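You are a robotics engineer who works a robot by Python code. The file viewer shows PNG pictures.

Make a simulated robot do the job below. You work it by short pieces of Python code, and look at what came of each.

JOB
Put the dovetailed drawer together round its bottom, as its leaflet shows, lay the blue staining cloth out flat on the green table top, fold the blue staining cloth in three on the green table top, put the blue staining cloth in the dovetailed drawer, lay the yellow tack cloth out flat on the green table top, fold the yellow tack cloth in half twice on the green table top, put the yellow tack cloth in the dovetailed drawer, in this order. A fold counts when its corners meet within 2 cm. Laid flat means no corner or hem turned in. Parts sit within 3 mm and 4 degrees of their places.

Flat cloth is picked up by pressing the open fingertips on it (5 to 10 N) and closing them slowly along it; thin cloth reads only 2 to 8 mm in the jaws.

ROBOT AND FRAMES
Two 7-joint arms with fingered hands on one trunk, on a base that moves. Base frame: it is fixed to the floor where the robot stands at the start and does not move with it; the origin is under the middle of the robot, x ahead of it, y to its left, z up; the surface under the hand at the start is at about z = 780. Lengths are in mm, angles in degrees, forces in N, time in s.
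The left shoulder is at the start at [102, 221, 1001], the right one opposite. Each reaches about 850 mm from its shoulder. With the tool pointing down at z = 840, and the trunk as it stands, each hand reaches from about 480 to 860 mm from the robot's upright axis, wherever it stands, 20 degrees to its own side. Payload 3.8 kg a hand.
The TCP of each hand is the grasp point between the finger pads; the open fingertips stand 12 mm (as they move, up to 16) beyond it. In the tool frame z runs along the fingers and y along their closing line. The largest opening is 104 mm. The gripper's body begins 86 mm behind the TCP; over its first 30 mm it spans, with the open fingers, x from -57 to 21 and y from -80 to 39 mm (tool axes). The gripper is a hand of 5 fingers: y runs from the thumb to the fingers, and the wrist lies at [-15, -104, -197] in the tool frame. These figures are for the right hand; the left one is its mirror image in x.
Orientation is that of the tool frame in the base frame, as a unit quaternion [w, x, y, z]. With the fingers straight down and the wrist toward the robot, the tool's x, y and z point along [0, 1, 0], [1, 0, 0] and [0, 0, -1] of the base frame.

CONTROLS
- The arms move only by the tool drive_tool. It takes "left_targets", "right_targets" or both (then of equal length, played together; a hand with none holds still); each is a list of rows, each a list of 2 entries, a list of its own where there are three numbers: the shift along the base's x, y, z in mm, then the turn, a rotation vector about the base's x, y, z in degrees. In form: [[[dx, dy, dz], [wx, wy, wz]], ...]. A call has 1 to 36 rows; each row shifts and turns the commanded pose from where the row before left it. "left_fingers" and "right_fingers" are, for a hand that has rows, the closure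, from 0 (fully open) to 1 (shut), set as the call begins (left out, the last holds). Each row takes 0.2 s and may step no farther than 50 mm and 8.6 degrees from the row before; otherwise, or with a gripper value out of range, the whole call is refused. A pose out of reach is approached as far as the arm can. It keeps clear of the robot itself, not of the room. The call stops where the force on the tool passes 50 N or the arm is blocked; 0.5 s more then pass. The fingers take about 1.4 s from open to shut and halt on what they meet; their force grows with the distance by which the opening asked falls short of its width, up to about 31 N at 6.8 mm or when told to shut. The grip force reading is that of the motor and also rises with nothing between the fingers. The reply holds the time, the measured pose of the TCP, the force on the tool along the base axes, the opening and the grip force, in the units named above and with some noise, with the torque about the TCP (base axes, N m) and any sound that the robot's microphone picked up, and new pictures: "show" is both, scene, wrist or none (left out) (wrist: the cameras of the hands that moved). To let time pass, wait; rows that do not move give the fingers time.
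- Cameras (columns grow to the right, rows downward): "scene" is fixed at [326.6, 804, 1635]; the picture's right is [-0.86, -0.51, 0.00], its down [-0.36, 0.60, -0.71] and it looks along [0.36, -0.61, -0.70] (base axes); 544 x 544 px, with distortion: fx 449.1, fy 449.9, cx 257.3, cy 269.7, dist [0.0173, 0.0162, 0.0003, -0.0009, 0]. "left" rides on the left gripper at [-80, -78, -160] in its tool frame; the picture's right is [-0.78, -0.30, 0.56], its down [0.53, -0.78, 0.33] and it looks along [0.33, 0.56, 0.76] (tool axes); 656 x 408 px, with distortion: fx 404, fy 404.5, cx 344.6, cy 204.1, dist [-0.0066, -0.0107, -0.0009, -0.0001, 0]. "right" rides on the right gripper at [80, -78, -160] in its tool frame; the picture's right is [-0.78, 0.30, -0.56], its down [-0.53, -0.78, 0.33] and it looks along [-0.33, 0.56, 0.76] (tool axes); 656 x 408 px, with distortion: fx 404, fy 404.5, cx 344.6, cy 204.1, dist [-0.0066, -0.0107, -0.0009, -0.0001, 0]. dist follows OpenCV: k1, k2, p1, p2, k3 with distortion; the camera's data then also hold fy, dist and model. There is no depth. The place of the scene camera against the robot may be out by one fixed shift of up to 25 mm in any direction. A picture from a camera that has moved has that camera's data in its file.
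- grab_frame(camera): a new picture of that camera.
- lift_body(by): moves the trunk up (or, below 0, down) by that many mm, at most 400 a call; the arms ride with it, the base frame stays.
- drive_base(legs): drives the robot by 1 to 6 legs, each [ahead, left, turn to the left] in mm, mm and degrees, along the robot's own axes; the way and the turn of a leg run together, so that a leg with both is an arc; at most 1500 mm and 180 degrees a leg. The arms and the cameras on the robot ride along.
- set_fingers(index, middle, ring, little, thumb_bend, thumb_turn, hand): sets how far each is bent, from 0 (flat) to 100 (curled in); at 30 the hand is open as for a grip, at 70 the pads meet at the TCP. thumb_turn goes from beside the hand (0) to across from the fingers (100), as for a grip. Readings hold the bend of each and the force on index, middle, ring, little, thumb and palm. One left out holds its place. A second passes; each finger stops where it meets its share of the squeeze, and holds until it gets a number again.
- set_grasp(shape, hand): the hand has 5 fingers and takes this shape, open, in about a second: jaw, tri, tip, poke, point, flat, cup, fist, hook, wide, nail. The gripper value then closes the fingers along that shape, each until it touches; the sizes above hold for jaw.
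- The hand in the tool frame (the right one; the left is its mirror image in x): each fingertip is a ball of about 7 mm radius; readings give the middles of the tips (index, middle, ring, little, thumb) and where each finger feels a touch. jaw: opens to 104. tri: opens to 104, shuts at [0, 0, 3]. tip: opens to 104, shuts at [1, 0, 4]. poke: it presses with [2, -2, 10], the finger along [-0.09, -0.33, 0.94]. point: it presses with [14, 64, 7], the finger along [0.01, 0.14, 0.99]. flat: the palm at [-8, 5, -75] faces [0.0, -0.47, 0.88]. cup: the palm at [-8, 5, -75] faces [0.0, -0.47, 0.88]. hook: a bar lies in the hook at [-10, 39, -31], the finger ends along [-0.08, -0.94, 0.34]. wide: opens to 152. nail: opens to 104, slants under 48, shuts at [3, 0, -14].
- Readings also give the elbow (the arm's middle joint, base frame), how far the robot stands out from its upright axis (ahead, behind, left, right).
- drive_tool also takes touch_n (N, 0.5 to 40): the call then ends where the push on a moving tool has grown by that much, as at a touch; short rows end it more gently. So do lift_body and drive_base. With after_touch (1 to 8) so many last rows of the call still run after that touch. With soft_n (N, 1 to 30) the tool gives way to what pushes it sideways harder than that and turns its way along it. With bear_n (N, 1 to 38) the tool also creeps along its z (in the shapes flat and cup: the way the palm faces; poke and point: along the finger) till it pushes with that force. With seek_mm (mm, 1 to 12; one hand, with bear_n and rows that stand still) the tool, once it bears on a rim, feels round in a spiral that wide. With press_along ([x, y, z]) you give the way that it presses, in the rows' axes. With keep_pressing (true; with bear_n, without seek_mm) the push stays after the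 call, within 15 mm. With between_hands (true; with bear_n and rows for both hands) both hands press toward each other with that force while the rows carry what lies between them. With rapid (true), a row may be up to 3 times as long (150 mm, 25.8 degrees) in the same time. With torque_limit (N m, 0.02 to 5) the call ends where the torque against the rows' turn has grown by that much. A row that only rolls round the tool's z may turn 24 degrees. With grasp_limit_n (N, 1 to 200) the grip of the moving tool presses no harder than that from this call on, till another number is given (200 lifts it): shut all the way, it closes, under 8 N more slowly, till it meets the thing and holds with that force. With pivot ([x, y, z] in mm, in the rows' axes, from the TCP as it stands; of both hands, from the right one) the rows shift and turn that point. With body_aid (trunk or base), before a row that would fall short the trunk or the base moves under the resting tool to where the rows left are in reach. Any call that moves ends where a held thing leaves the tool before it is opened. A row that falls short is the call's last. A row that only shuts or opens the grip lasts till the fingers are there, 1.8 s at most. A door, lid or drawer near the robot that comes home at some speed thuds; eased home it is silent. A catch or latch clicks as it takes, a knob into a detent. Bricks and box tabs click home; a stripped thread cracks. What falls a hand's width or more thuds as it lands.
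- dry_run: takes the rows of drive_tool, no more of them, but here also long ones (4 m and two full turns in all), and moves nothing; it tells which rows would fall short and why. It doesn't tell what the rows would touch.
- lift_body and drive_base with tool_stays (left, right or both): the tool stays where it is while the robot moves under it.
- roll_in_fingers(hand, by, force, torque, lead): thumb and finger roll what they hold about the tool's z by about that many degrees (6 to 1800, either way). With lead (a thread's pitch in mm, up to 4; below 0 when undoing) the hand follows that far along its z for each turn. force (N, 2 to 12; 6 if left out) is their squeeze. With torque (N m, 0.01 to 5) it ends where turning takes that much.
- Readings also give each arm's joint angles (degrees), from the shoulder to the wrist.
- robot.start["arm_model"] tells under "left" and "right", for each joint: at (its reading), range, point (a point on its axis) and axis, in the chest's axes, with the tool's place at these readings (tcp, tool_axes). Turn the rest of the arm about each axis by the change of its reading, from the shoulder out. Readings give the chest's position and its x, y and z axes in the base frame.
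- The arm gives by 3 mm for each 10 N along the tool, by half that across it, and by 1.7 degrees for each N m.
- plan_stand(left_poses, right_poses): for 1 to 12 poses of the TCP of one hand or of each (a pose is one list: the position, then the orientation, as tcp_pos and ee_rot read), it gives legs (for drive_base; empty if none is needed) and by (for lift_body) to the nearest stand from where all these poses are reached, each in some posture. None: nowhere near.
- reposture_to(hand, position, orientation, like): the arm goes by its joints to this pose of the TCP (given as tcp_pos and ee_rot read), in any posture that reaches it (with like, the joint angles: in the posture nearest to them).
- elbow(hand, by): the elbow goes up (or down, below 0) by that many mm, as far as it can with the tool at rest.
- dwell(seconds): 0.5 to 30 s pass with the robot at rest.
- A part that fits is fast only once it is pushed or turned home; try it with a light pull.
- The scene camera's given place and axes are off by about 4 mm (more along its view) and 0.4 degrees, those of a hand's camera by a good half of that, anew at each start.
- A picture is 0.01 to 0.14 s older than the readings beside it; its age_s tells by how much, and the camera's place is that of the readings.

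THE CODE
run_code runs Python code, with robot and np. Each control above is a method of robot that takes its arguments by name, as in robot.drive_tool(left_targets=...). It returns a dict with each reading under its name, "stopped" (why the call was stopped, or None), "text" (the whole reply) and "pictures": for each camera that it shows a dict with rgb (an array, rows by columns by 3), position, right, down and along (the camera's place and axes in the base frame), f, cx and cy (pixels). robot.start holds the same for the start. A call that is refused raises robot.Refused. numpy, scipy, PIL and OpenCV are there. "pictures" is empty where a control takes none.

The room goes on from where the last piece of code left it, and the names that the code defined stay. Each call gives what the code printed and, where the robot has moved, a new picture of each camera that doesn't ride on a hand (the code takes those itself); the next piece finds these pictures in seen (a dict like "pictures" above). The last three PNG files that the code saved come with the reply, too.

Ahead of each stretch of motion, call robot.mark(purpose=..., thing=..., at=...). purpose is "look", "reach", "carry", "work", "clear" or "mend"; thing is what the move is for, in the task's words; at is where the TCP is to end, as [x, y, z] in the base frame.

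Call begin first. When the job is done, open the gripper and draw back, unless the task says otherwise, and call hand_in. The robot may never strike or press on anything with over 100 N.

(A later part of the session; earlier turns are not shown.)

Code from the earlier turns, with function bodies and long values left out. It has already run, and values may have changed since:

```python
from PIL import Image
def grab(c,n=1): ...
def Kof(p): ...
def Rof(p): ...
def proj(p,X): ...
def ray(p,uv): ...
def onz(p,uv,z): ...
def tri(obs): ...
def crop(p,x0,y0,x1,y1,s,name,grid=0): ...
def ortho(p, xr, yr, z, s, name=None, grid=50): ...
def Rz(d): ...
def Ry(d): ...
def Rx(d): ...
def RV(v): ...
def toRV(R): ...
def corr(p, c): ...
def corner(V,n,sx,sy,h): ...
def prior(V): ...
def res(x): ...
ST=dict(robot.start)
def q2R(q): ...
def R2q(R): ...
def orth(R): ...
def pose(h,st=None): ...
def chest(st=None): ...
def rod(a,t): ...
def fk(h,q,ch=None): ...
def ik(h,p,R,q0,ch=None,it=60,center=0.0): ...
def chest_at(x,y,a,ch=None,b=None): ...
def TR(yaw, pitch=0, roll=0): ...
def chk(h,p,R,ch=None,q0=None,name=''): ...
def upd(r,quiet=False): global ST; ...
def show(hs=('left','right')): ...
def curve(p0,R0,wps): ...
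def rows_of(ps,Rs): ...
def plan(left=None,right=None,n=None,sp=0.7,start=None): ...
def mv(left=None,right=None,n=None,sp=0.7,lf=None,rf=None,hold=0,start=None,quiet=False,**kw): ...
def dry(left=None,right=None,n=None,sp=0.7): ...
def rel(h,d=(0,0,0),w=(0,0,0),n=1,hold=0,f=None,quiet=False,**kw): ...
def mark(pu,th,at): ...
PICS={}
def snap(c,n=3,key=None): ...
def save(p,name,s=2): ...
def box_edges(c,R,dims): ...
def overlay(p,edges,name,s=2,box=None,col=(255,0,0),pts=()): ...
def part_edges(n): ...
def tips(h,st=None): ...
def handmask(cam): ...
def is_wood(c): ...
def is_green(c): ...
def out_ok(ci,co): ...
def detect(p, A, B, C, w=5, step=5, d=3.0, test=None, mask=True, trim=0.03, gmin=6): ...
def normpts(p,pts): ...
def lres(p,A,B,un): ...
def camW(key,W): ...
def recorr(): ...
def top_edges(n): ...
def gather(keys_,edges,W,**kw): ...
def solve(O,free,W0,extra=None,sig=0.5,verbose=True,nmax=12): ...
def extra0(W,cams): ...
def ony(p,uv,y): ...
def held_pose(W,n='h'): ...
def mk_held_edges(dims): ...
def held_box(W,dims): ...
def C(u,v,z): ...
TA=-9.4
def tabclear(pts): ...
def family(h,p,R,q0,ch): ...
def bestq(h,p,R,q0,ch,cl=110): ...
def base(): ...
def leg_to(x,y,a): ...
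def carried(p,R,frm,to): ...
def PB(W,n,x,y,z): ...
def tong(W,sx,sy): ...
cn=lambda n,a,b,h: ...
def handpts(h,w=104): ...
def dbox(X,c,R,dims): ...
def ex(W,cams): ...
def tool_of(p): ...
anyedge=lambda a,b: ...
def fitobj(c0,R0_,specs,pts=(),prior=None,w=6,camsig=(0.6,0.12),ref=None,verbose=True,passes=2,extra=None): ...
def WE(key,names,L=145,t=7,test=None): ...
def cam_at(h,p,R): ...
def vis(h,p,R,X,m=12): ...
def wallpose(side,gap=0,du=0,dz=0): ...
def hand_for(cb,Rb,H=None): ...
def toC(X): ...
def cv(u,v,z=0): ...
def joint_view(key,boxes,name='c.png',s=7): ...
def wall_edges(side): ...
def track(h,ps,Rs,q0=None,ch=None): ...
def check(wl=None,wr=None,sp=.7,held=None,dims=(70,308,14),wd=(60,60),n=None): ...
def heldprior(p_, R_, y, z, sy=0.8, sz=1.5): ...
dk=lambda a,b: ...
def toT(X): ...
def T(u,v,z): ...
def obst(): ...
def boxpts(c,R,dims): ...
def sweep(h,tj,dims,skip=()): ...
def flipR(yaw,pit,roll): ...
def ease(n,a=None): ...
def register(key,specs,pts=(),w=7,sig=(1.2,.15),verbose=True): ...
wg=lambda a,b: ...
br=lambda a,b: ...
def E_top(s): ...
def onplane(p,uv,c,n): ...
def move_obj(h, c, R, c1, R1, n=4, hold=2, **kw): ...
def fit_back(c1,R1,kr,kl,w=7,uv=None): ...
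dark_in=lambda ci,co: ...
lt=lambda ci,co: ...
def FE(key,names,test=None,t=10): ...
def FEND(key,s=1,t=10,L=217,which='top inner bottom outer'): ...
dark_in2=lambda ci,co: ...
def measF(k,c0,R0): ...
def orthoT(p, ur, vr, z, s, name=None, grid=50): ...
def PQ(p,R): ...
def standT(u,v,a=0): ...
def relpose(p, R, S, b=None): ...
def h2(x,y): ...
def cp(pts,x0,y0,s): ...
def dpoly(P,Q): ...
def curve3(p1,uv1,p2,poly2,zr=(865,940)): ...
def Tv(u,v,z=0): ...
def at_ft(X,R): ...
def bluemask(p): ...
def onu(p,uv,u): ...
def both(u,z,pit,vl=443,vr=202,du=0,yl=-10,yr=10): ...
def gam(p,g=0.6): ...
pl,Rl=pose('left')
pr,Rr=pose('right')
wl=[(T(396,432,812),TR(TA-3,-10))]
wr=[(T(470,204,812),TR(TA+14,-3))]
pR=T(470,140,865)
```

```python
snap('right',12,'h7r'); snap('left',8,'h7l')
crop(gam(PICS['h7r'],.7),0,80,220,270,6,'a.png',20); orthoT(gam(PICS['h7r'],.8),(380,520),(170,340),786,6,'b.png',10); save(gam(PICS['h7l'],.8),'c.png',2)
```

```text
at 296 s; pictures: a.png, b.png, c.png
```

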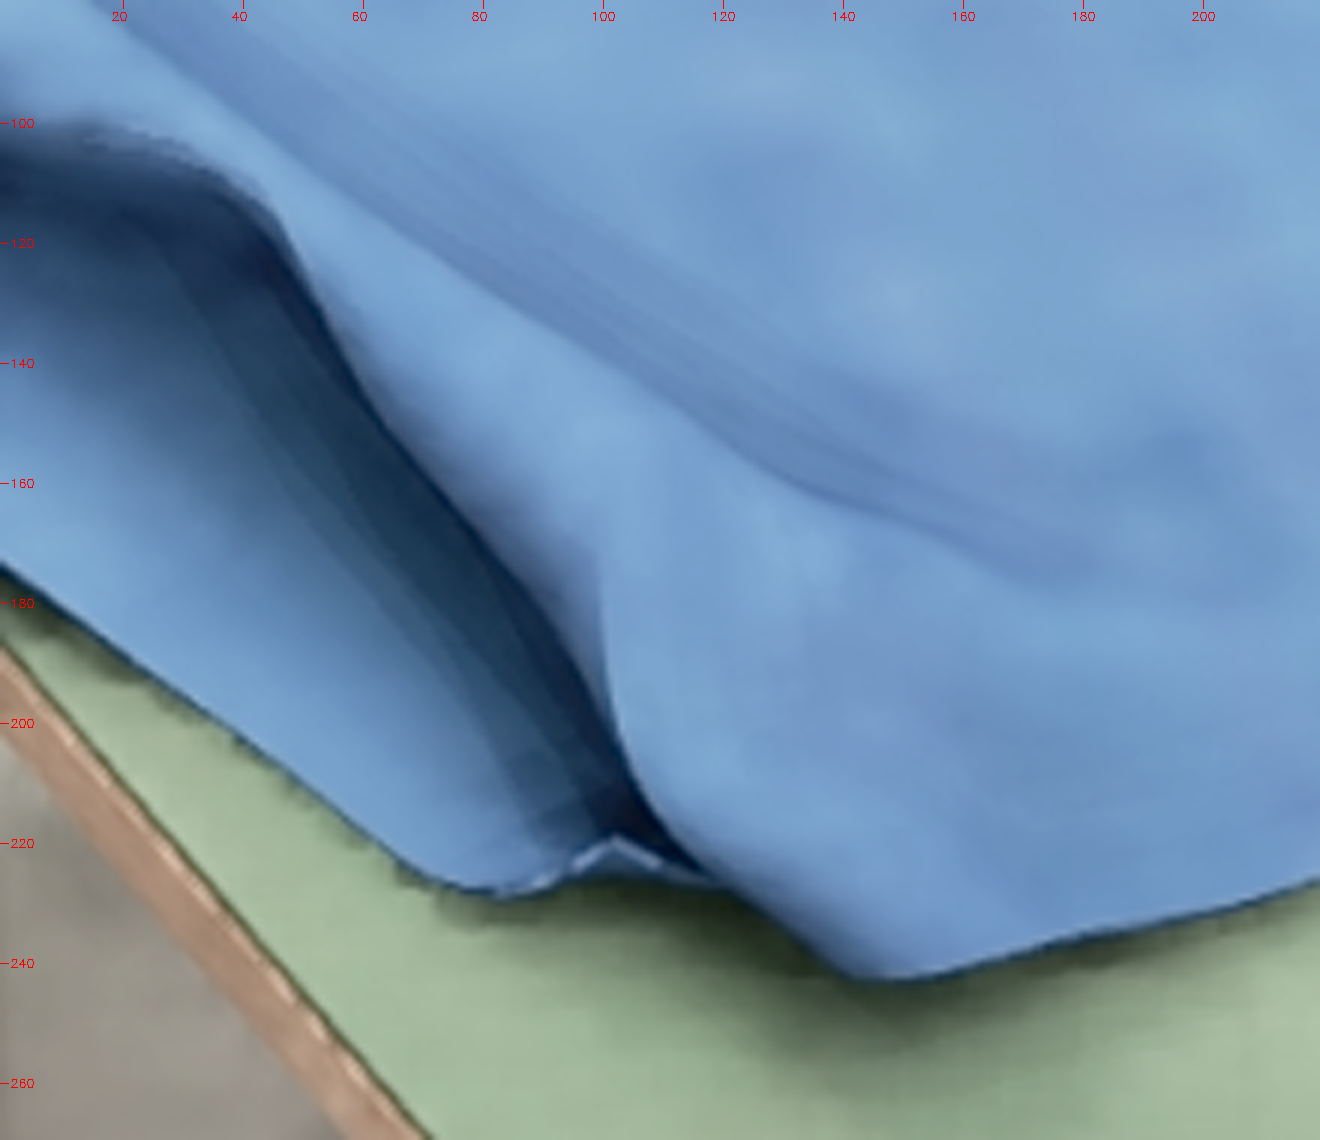

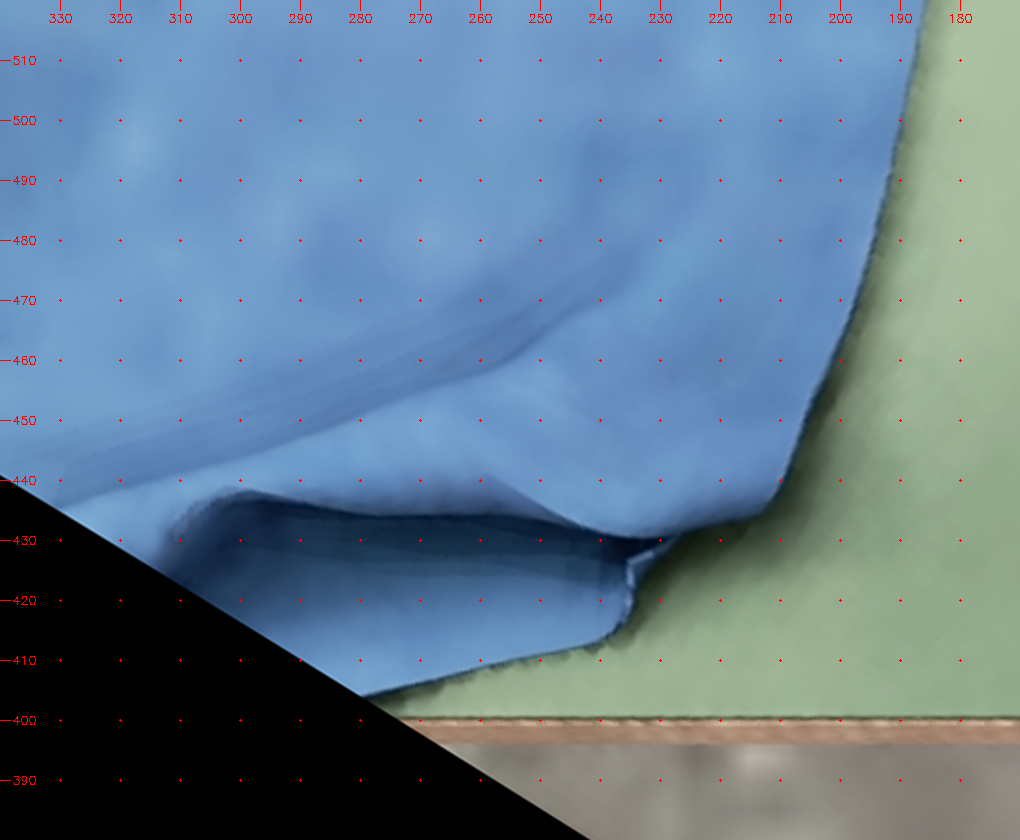

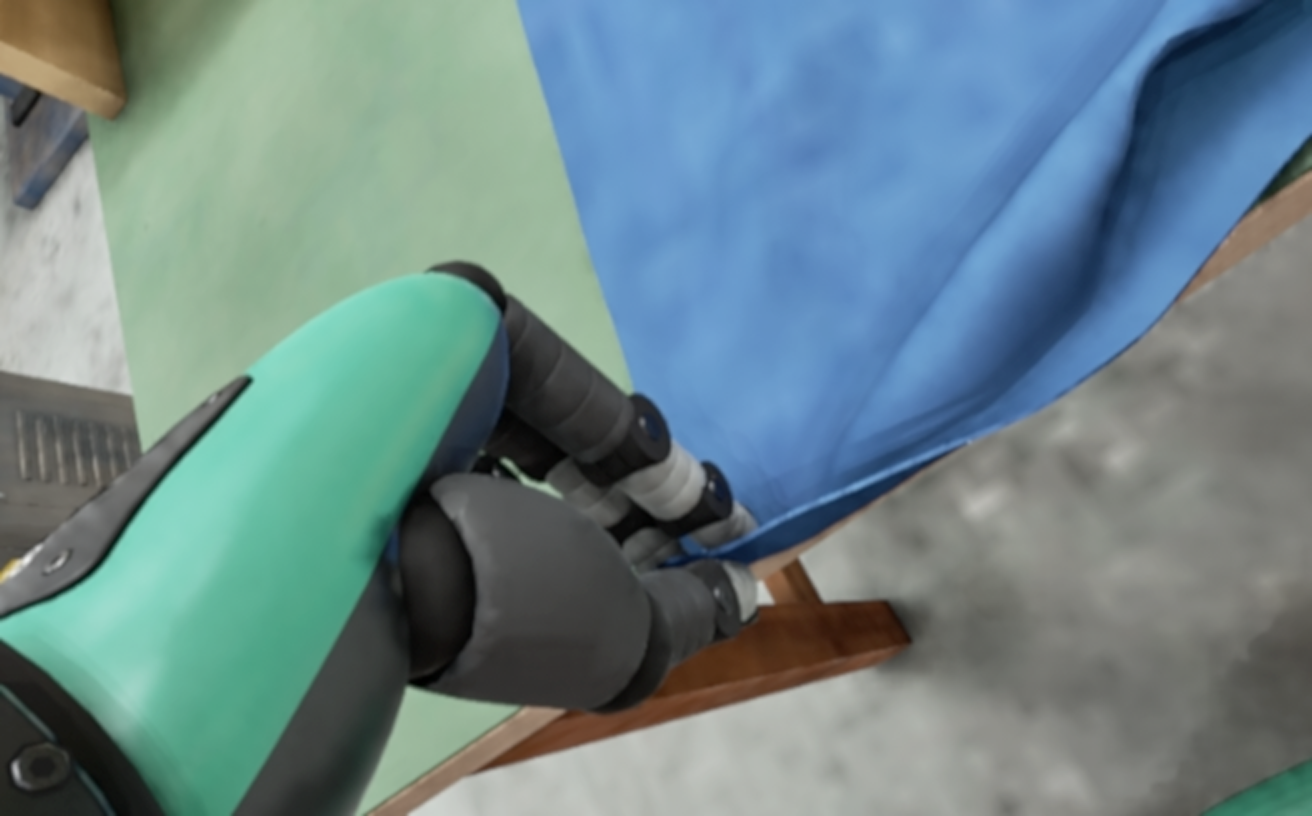

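```python
mark('clear','blue staining cloth',T(400,440,850))
rel('left',(0,0,0),n=2,f=0.72,quiet=True)
pl,Rl=pose('left'); pr,Rr=pose('right')
wl=[(T(395,440,850),TR(TA-5,-8)),(T(560,440,870),TR(TA-10,0)),(T(690,415,845),TR(TA-15,5))]; wr=[(T(590,160,865),TR(TA+15,3)),(T(690,180,830),TR(TA+12,5))]
tj=check(wl,wr,wd=(30,20)); r=dry(wl,wr)
if 'every row is in reach' in r['text']:
    mark('reach','blue staining cloth',wl[-1][0])
    mv(wl,wr,sp=.6,rf=0.8,hold=1)
    snap('left',6,'h8l'); snap('right',6,'h8r'); snap('scene',10,'h8s')
    orthoT(PICS['h8s'],(340,840),(100,520),782,2,'a.png'); save(PICS['h8r'],'b.png',2); save(PICS['h8l'],'c.png',2)
```

```text
left rows 13 maxerr 0 min margin 5 elbow clear 195 end q [ 97.  31. -69.  79.  56. -66.  32.] [434. 605. 968.]
right rows 13 maxerr 0 min margin 15 elbow clear 199 end q [ 97.  37. -72.  81.  58. -63.  33.] [ 299. -102.  970.]
hand-hand [177, 178, 183, 187, 186, 179, 171, 163, 158, 151, 142, 133, 126, 123]
13 rows; every row is in reach
left fingertips at the last pose, as now bent (base frame): [[766.0, 283.0, 843.0], [773.0, 298.0, 843.0], [780.0, 314.0, 847.0], [787.0, 327.0, 859.0], [728.0, 307.0, 840.0]]
right fingertips at the last pose, as now bent (base frame): [[733.0, 71.0, 828.0], [734.0, 54.0, 828.0], [734.0, 38.0, 832.0], [736.0, 22.0, 844.0], [688.0, 63.0, 825.0]]
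t 301.6 stopped: None base [19.6, 324.1, -9.4] []
  l [749.5 296.4 846. ] z [ 0.082 -0.035 -0.996] y [ 0.909 -0.407  0.089] F [0.0, 0.4, -0.3] M [0.0, 0.0, -0.02] w 29.6 g 0.2 ff [0.0, 0.0, 0.0, 0.1, 0.0, 0.0] q [97, 30, -68, 79, 55, -67, 33]
  r [709.9  63.5 829.3] z [ 0.086  0.001 -0.996] y [0.995 0.048 0.086] F [-0.6, 0.3, 0.6] M [0.01, 0.01, 0.02] w 21.8 g 0.0 ff [0.0, 0.0, 0.0, 0.0, 0.0, 0.0] q [98, 38, -72, 81, 58, -63, 33]
at 302 s; pictures: scene, a.png, b.png, c.png
```

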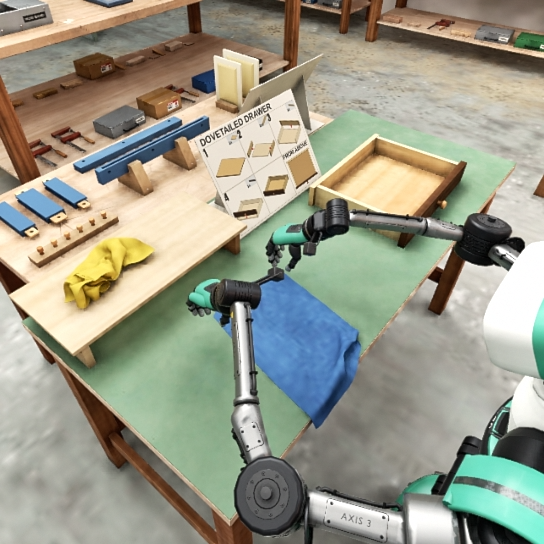

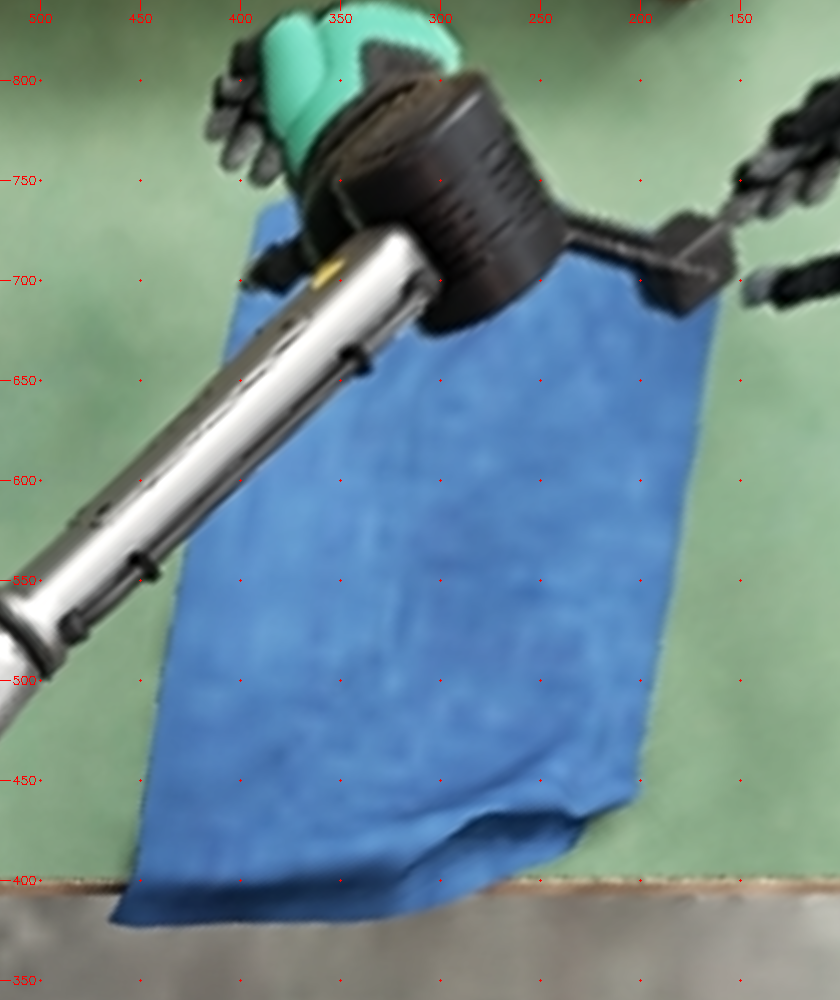

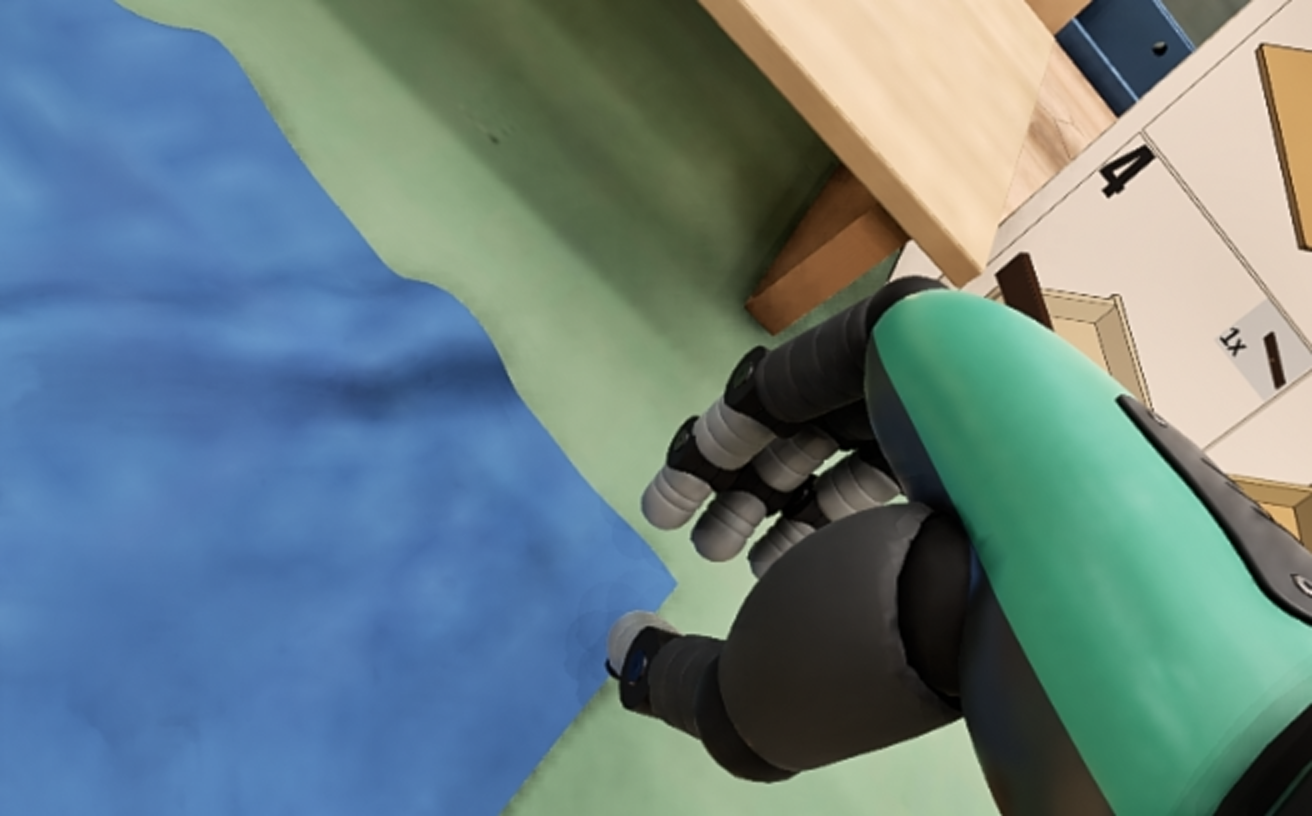

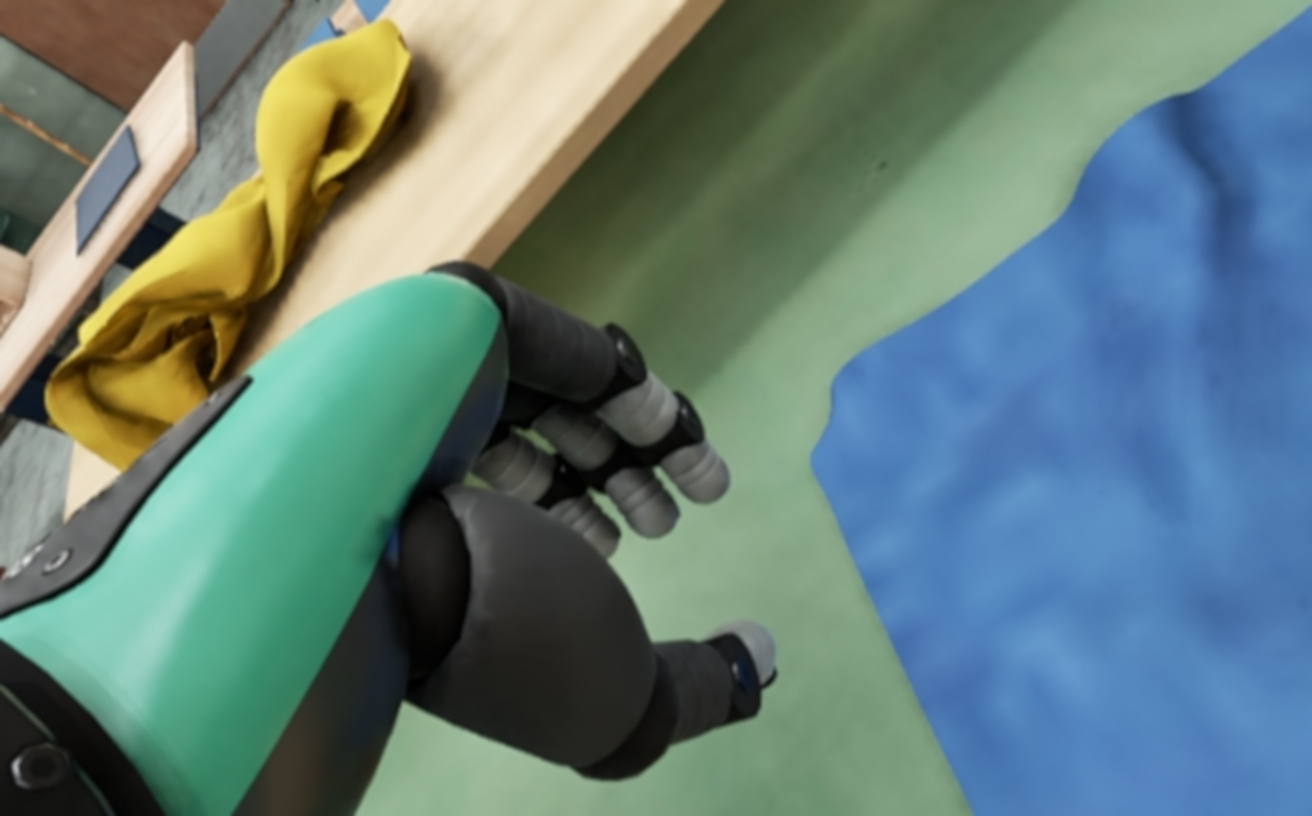

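```python
orthoT(PICS['h8l'],(620,800),(230,440),782,5,'a.png',10); orthoT(PICS['h8r'],(620,800),(130,390),782,4,'b.png',10)
```

```text
at 302 s; pictures: a.png, b.png
```

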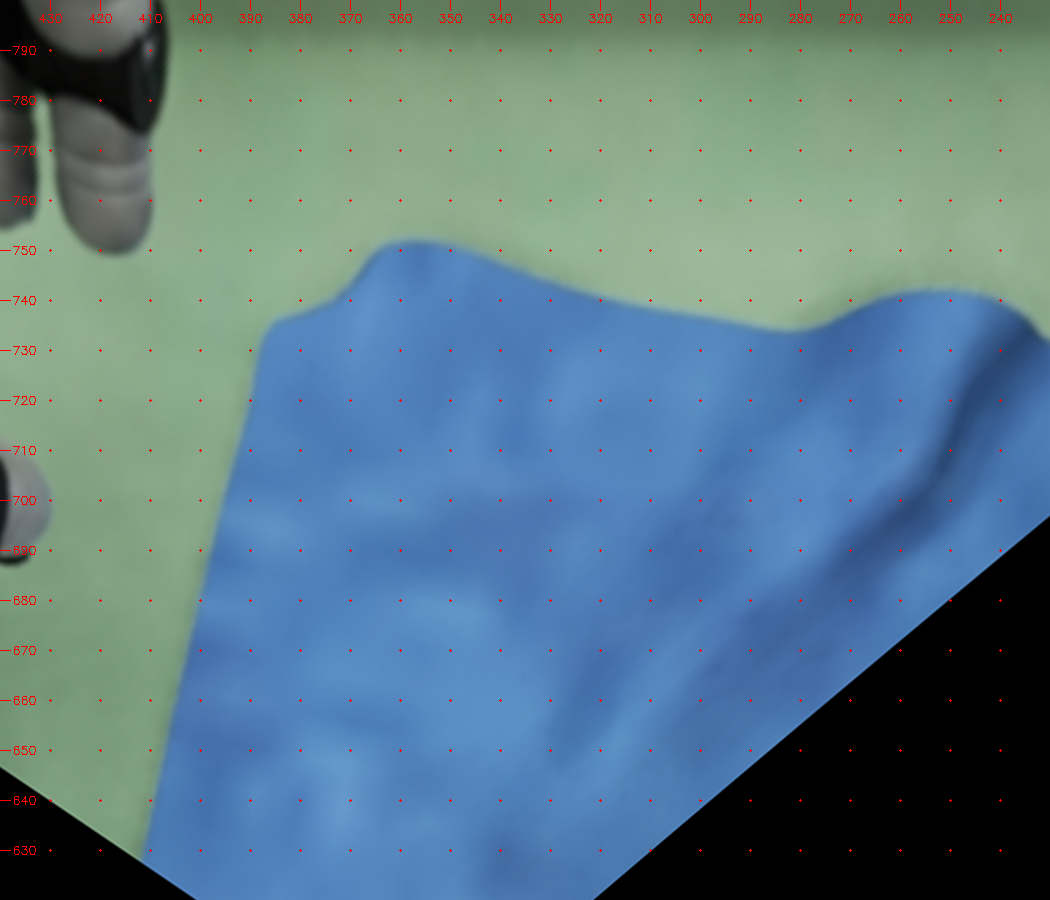

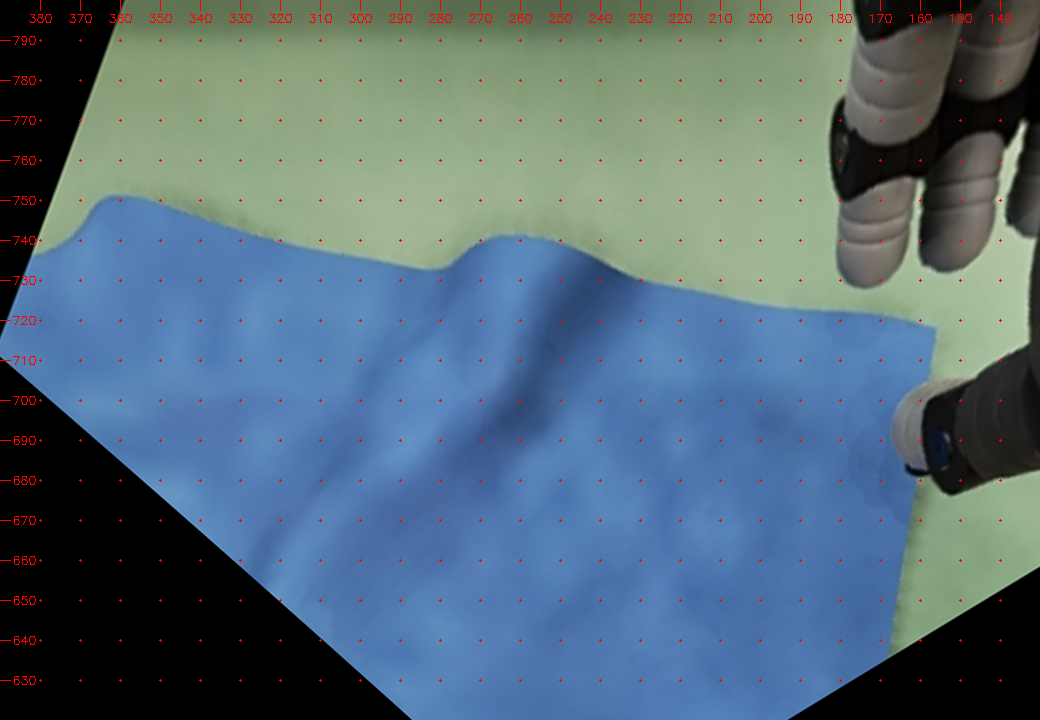

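```python
RA=TR(TA-11,0); pA=T(686,367,799)
mark('reach','blue staining cloth',pA)
mv([(pA+[0,0,14],RA),(pA,RA)],n=6,lf=0.42,hold=0); print(toT(tips('left')).round(1))
mark('work','blue staining cloth',pA-[0,0,6])
rel('left',(0,0,-5),n=2,hold=2,bear_n=7); print(toT(tips('left')).round(1))
rel('left',(0,0,0),n=6,f=1.0,bear_n=7,grasp_limit_n=7.5); print(toT(tips('left')).round(1))
snap('left',3,'h9l'); snap('right',3,'h9r'); snap('scene',6,'h9s')
crop(PICS['h9s'],190,250,300,360,8,'a.png'); save(PICS['h9r'],'b.png',1.5); save(PICS['h9l'],'c.png',2)
```

```text
t 303.2 stopped: None base [19.6, 324.1, -9.4] []
  l [734.5 251.1 796.4] z [-0.003 -0.002 -1.   ] y [ 0.937 -0.351 -0.002] F [0.2, 0.6, 0.0] M [-0.01, -0.01, -0.02] w 60.6 g 0.0 ff [0.0, 0.0, 0.0, 0.0, 0.0, 0.1] q [96, 22, -72, 72, 52, -69, 39]
[[718.6 354.9 792.4]
 [722.2 371.2 792.3]
 [725.7 388.4 796.1]
 [730.2 401.9 808.5]
 [646.1 375.  793.4]]
t 304.5 stopped: None base [19.6, 324.1, -9.4] []
  l [735.7 250.4 792.8] z [ 0.005 -0.004 -1.   ] y [ 0.936 -0.352  0.006] F [0.1, -0.6, 7.3] M [0.04, -0.17, -0.02] w 60.7 g 0.1 ff [0.1, 0.1, 0.0, 0.1, 0.0, 0.0] q [95, 22, -72, 72, 51, -68, 40]
[[719.9 354.3 789.1]
 [723.6 370.6 789. ]
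 [727.  387.8 792.9]
 [731.5 401.3 805.3]
 [647.5 374.5 789.5]]
t 306.2 stopped: None base [19.6, 324.1, -9.4] []
  l [736.2 250.7 792.8] z [ 0.002 -0.006 -1.   ] y [ 0.936 -0.352  0.004] F [-0.8, -1.0, 7.2] M [0.01, 0.04, 0.01] w 25.9 g 0.0 ff [0.1, 0.1, 0.0, 0.0, 0.1, 0.1] q [95, 22, -72, 72, 51, -68, 39]
[[701.4 358.6 789.1]
 [704.6 374.9 789.2]
 [704.4 391.9 792.5]
 [712.7 404.8 804.6]
 [661.6 373.4 789.7]]
at 308 s; pictures: scene, a.png, b.png, c.png
```

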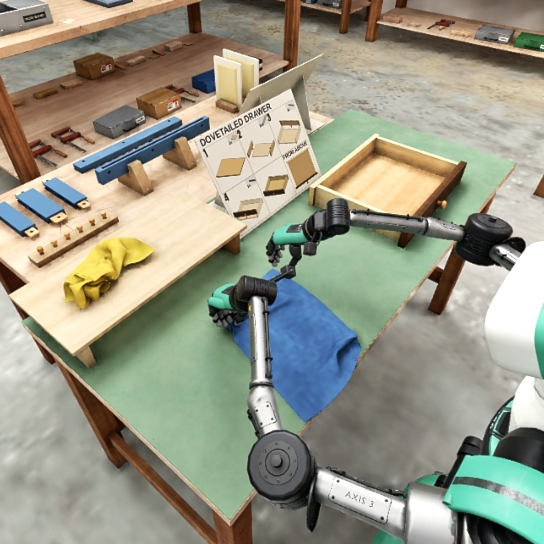

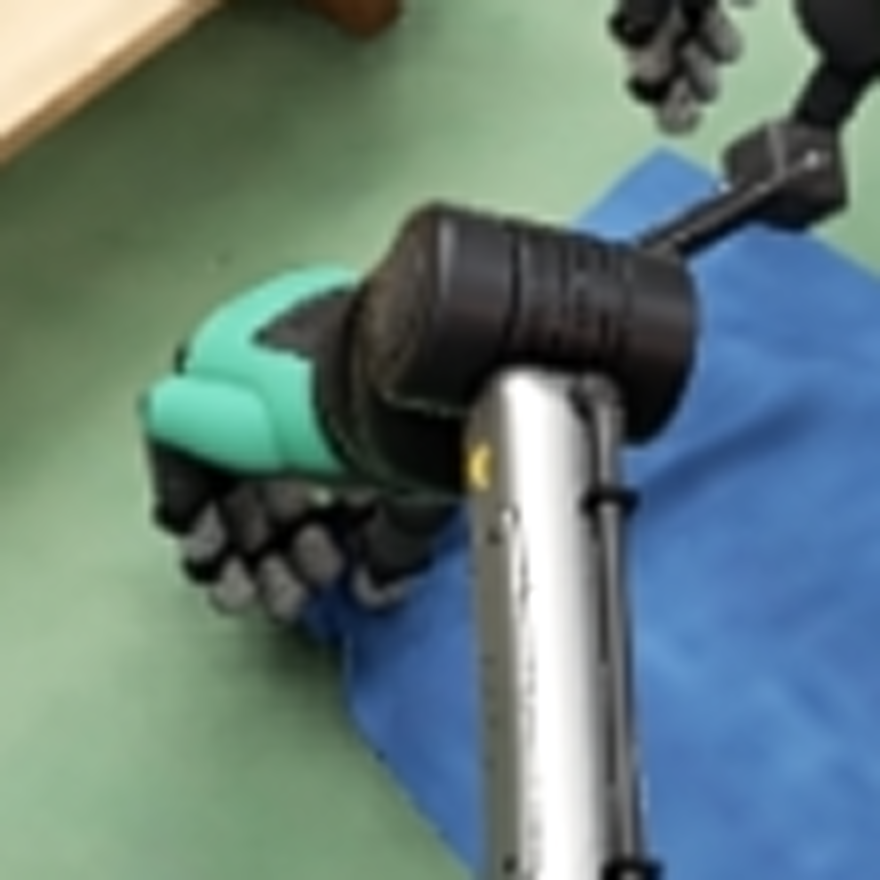

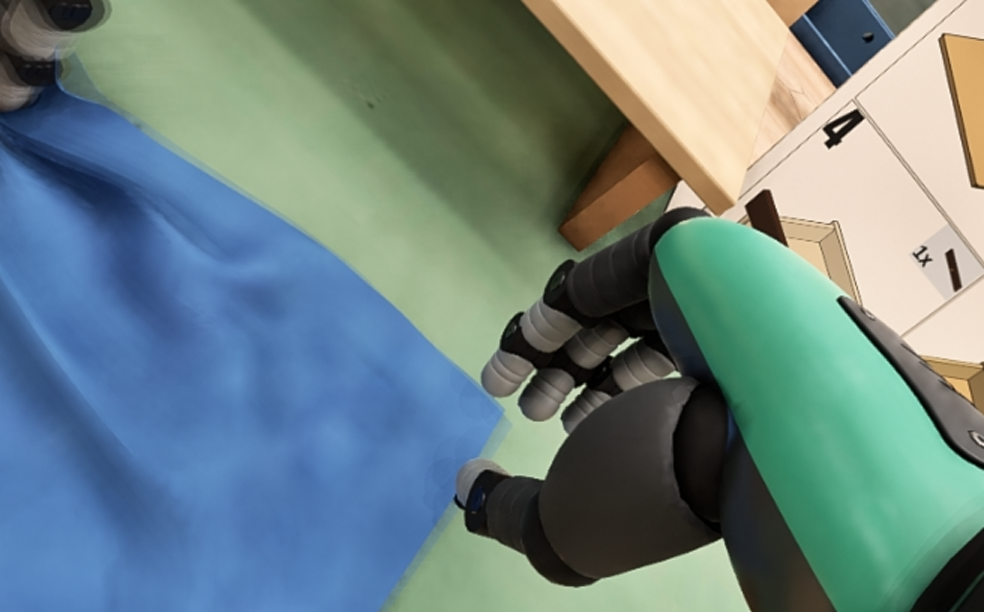

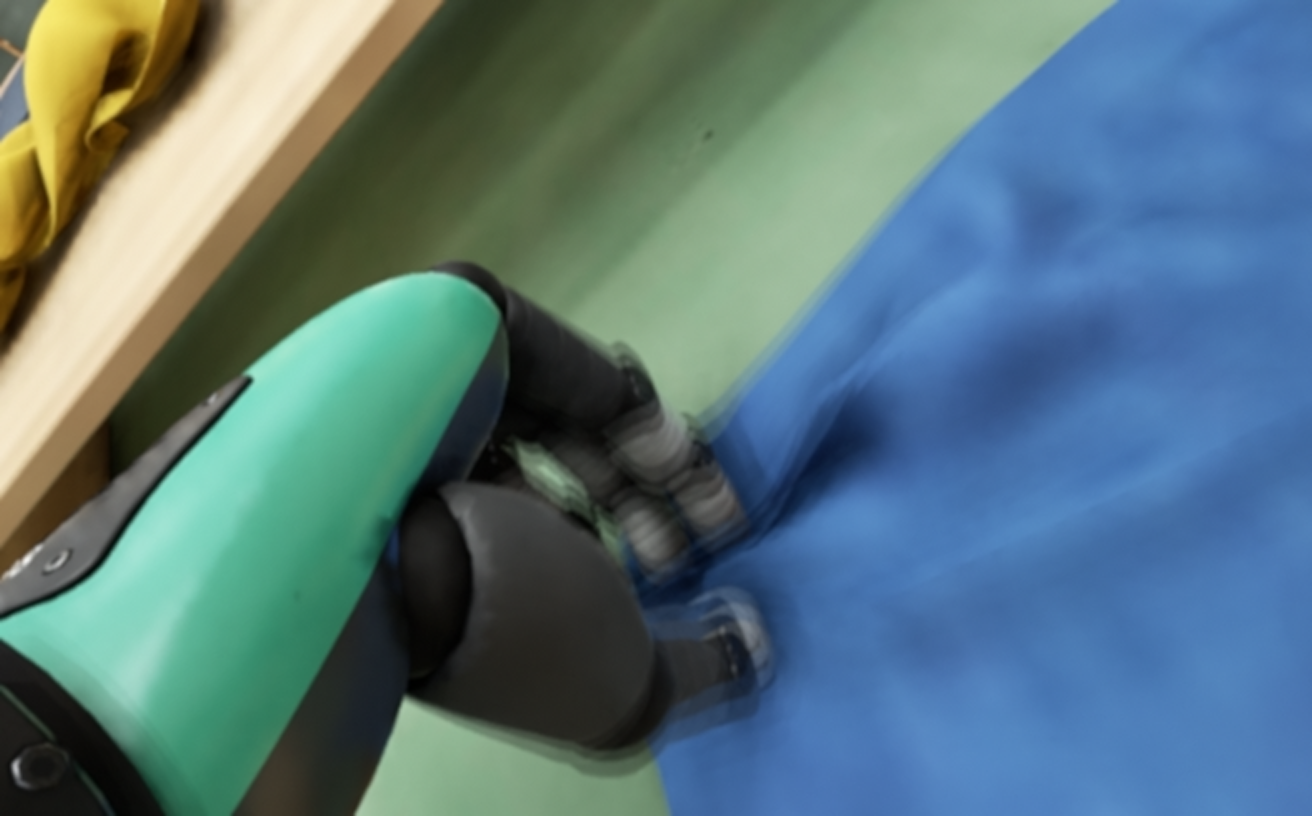

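```python
rel('left',(0,0,0),n=1,f=1.0,grasp_limit_n=10); print(ST['left_fingertips'])
snap('left',2,'h9l')
rel('left',(0,0,38),n=5,hold=2)
snap('left',3,'h10l'); snap('right',3,'h10r'); snap('scene',6,'h10s')
crop(PICS['h10s'],190,250,300,360,8,'a.png'); save(PICS['h10r'],'b.png',1.5)
Image.fromarray(np.hstack([crop(PICS['h9l'],250,120,500,408,2.5,'c.png'),crop(PICS['h10l'],250,120,500,408,2.5,'c.png')])).save('c.png')
```

```text
t 308.7 stopped: None base [19.6, 324.1, -9.4] []
  l [734.3 251.2 792.8] z [ 0.001 -0.004 -1.   ] y [ 0.936 -0.352  0.002] F [-2.5, -0.3, 7.1] M [0.01, 0.03, 0.02] w 0.0 g 9.8 ff [0.0, 0.1, 0.0, 0.1, 0.6, 0.0] q [95, 22, -72, 72, 52, -68, 39]
[[-5.4, 4.5, 4.3], [11.6, 2.3, 4.9], [27.7, -1.6, 0.0], [41.2, 2.3, -12.1], [-0.2, -9.5, 4.6]]
t 310.2 stopped: None base [19.6, 324.1, -9.4] []
  l [735.5 251.4 827.6] z [-0.001 -0.003 -1.   ] y [ 0.937 -0.351  0.001] F [0.1, -0.8, -0.4] M [0.02, 0.0, -0.03] w 0.0 g 9.9 ff [0.0, 0.0, 0.1, 0.0, 0.0, 0.0] q [97, 21, -70, 72, 53, -72, 38]
at 310 s; pictures: scene, a.png, b.png, c.png
```

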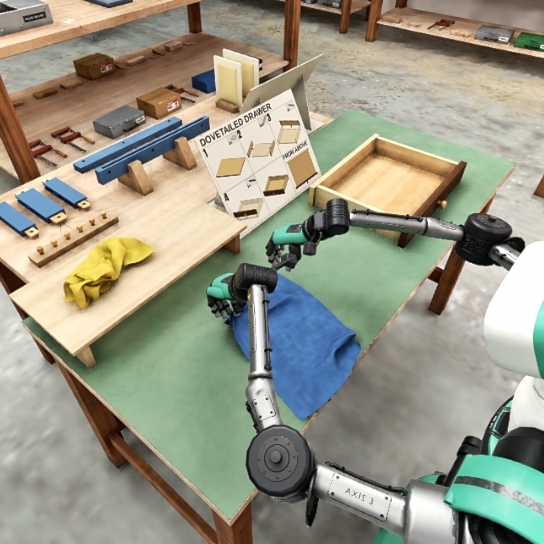

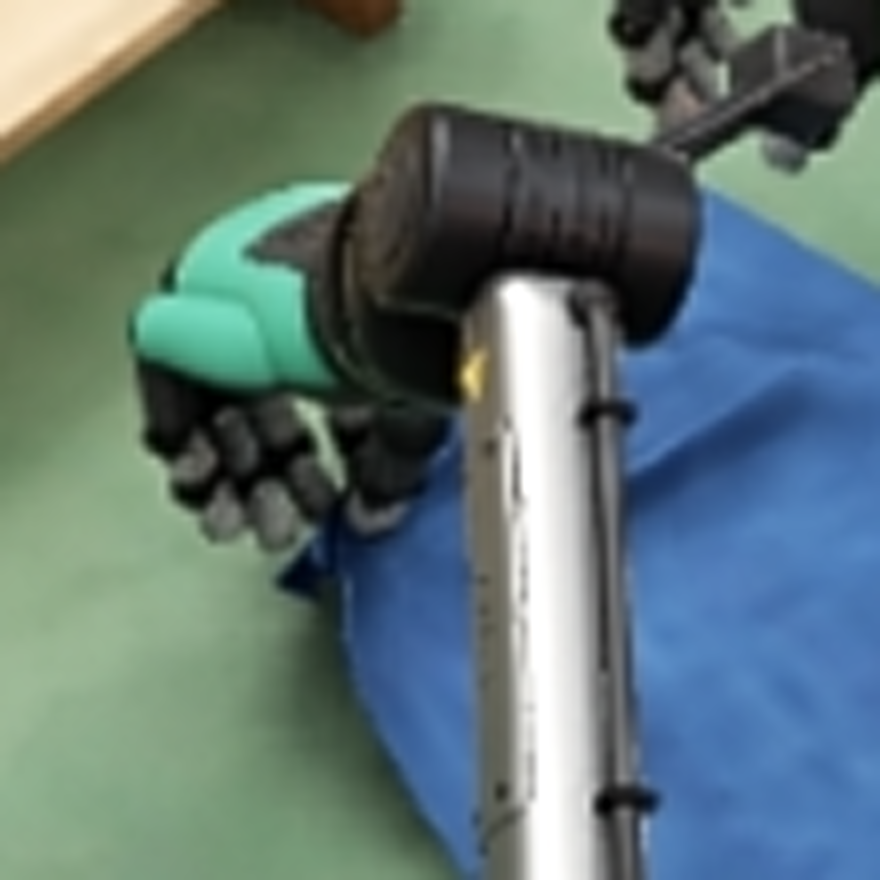

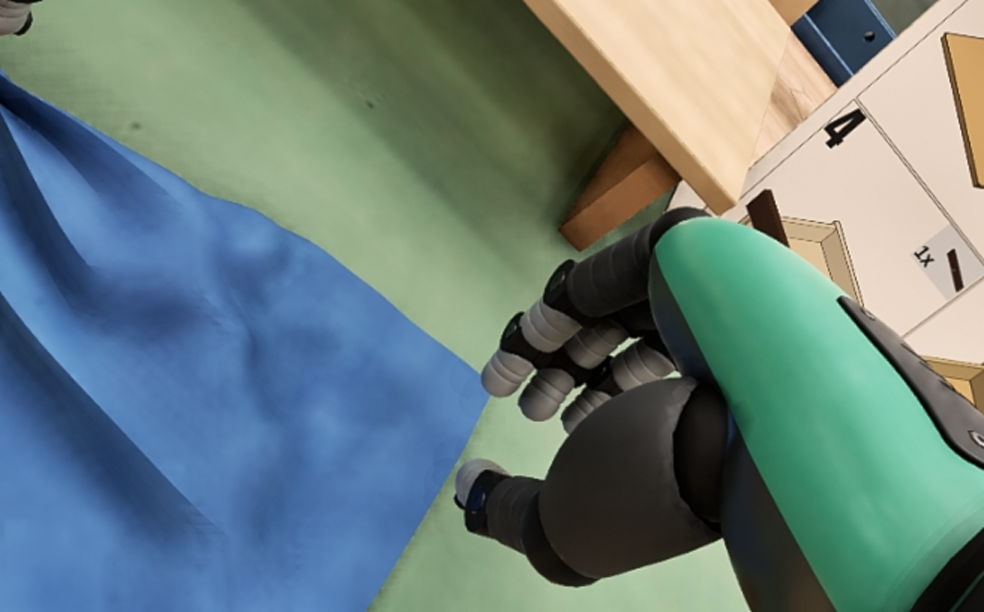

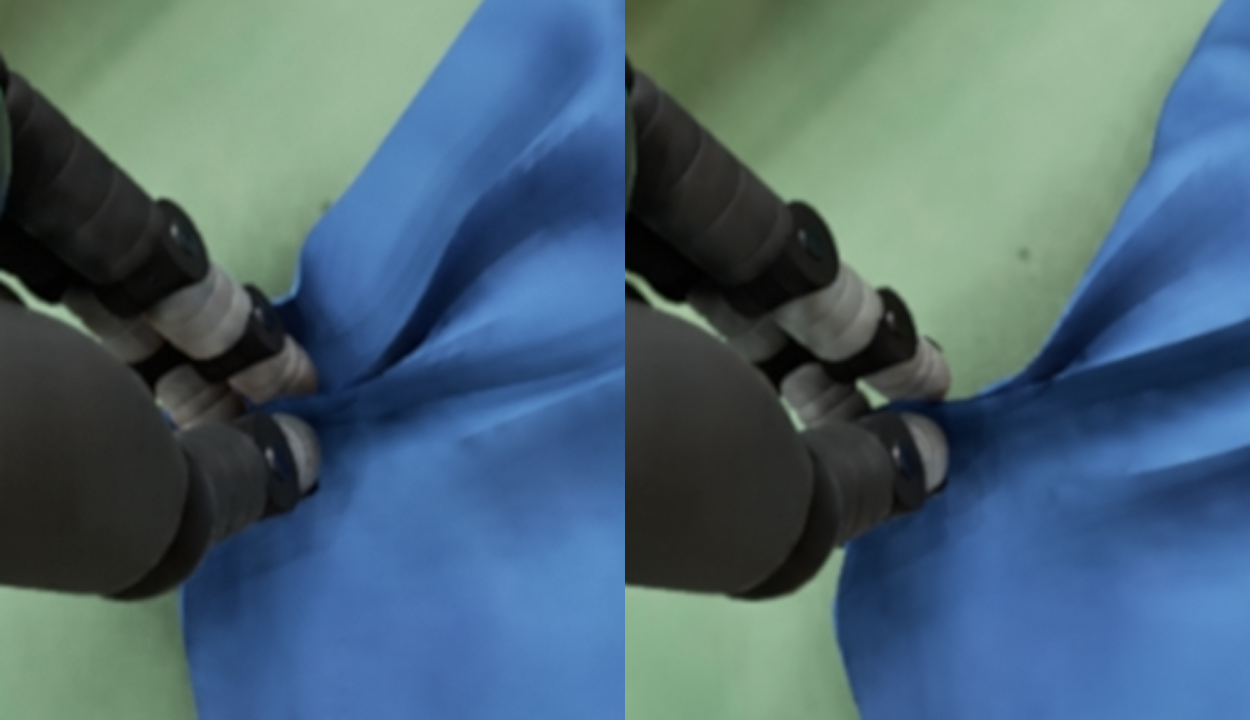

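```python
print([toT(onz(PICS['h10s'],(224.5,323),z)).round(0) for z in (782,795)])
wl=[(T(690,369,840),TR(TA-11,20)),(T(668,372,818),TR(TA-11,25)),(T(648,376,800),TR(TA-11,8))]
wr=[(T(685,190,835),TR(TA+22,5))]
tj=check(wl,wr,wd=(0,20))
mark('work','blue staining cloth',wl[-1][0])
mv(wl,wr,n=12,hold=1)
snap('left',3,'h11l'); snap('right',3,'h11r'); snap('scene',6,'h11s')
crop(PICS['h11s'],190,250,300,360,8,'a.png'); save(PICS['h11r'],'b.png',1.5); save(PICS['h11l'],'c.png',1.5)
```

```text
[array([[699., 387., 782.]]), array([[691., 395., 795.]])]
left rows 9 maxerr 0 min margin 43 elbow clear 157 end q [ 92.  32. -73.  92.  42. -68.  51.] [429. 613. 941.]
right rows 9 maxerr 0 min margin 52 elbow clear 199 end q [ 97.  38. -71.  80.  65. -60.  20.] [ 298. -105.  970.]
hand-hand [69, 70, 73, 78, 86, 111, 117, 112, 105, 102]
t 312.9 stopped: None base [19.6, 324.1, -9.4] []
  l [700.3 265.4 800.8] z [ 0.129 -0.053 -0.99 ] y [ 0.928 -0.346  0.14 ] F [0.2, -0.4, 2.5] M [0.02, 0.02, -0.03] w 0.0 g 10.4 ff [0.1, 0.1, 0.0, 0.0, 0.0, 0.1] q [90, 32, -72, 92, 42, -68, 50]
  r [706.5  76.5 833.9] z [ 0.086  0.021 -0.996] y [0.972 0.216 0.088] F [0.2, 0.3, -0.5] M [0.02, -0.01, 0.02] w 21.8 g 0.1 ff [0.1, 0.1, 0.0, 0.1, 0.0, 0.1] q [97, 38, -71, 80, 65, -60, 21]
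at 313 s; pictures: scene, a.png, b.png, c.png
```

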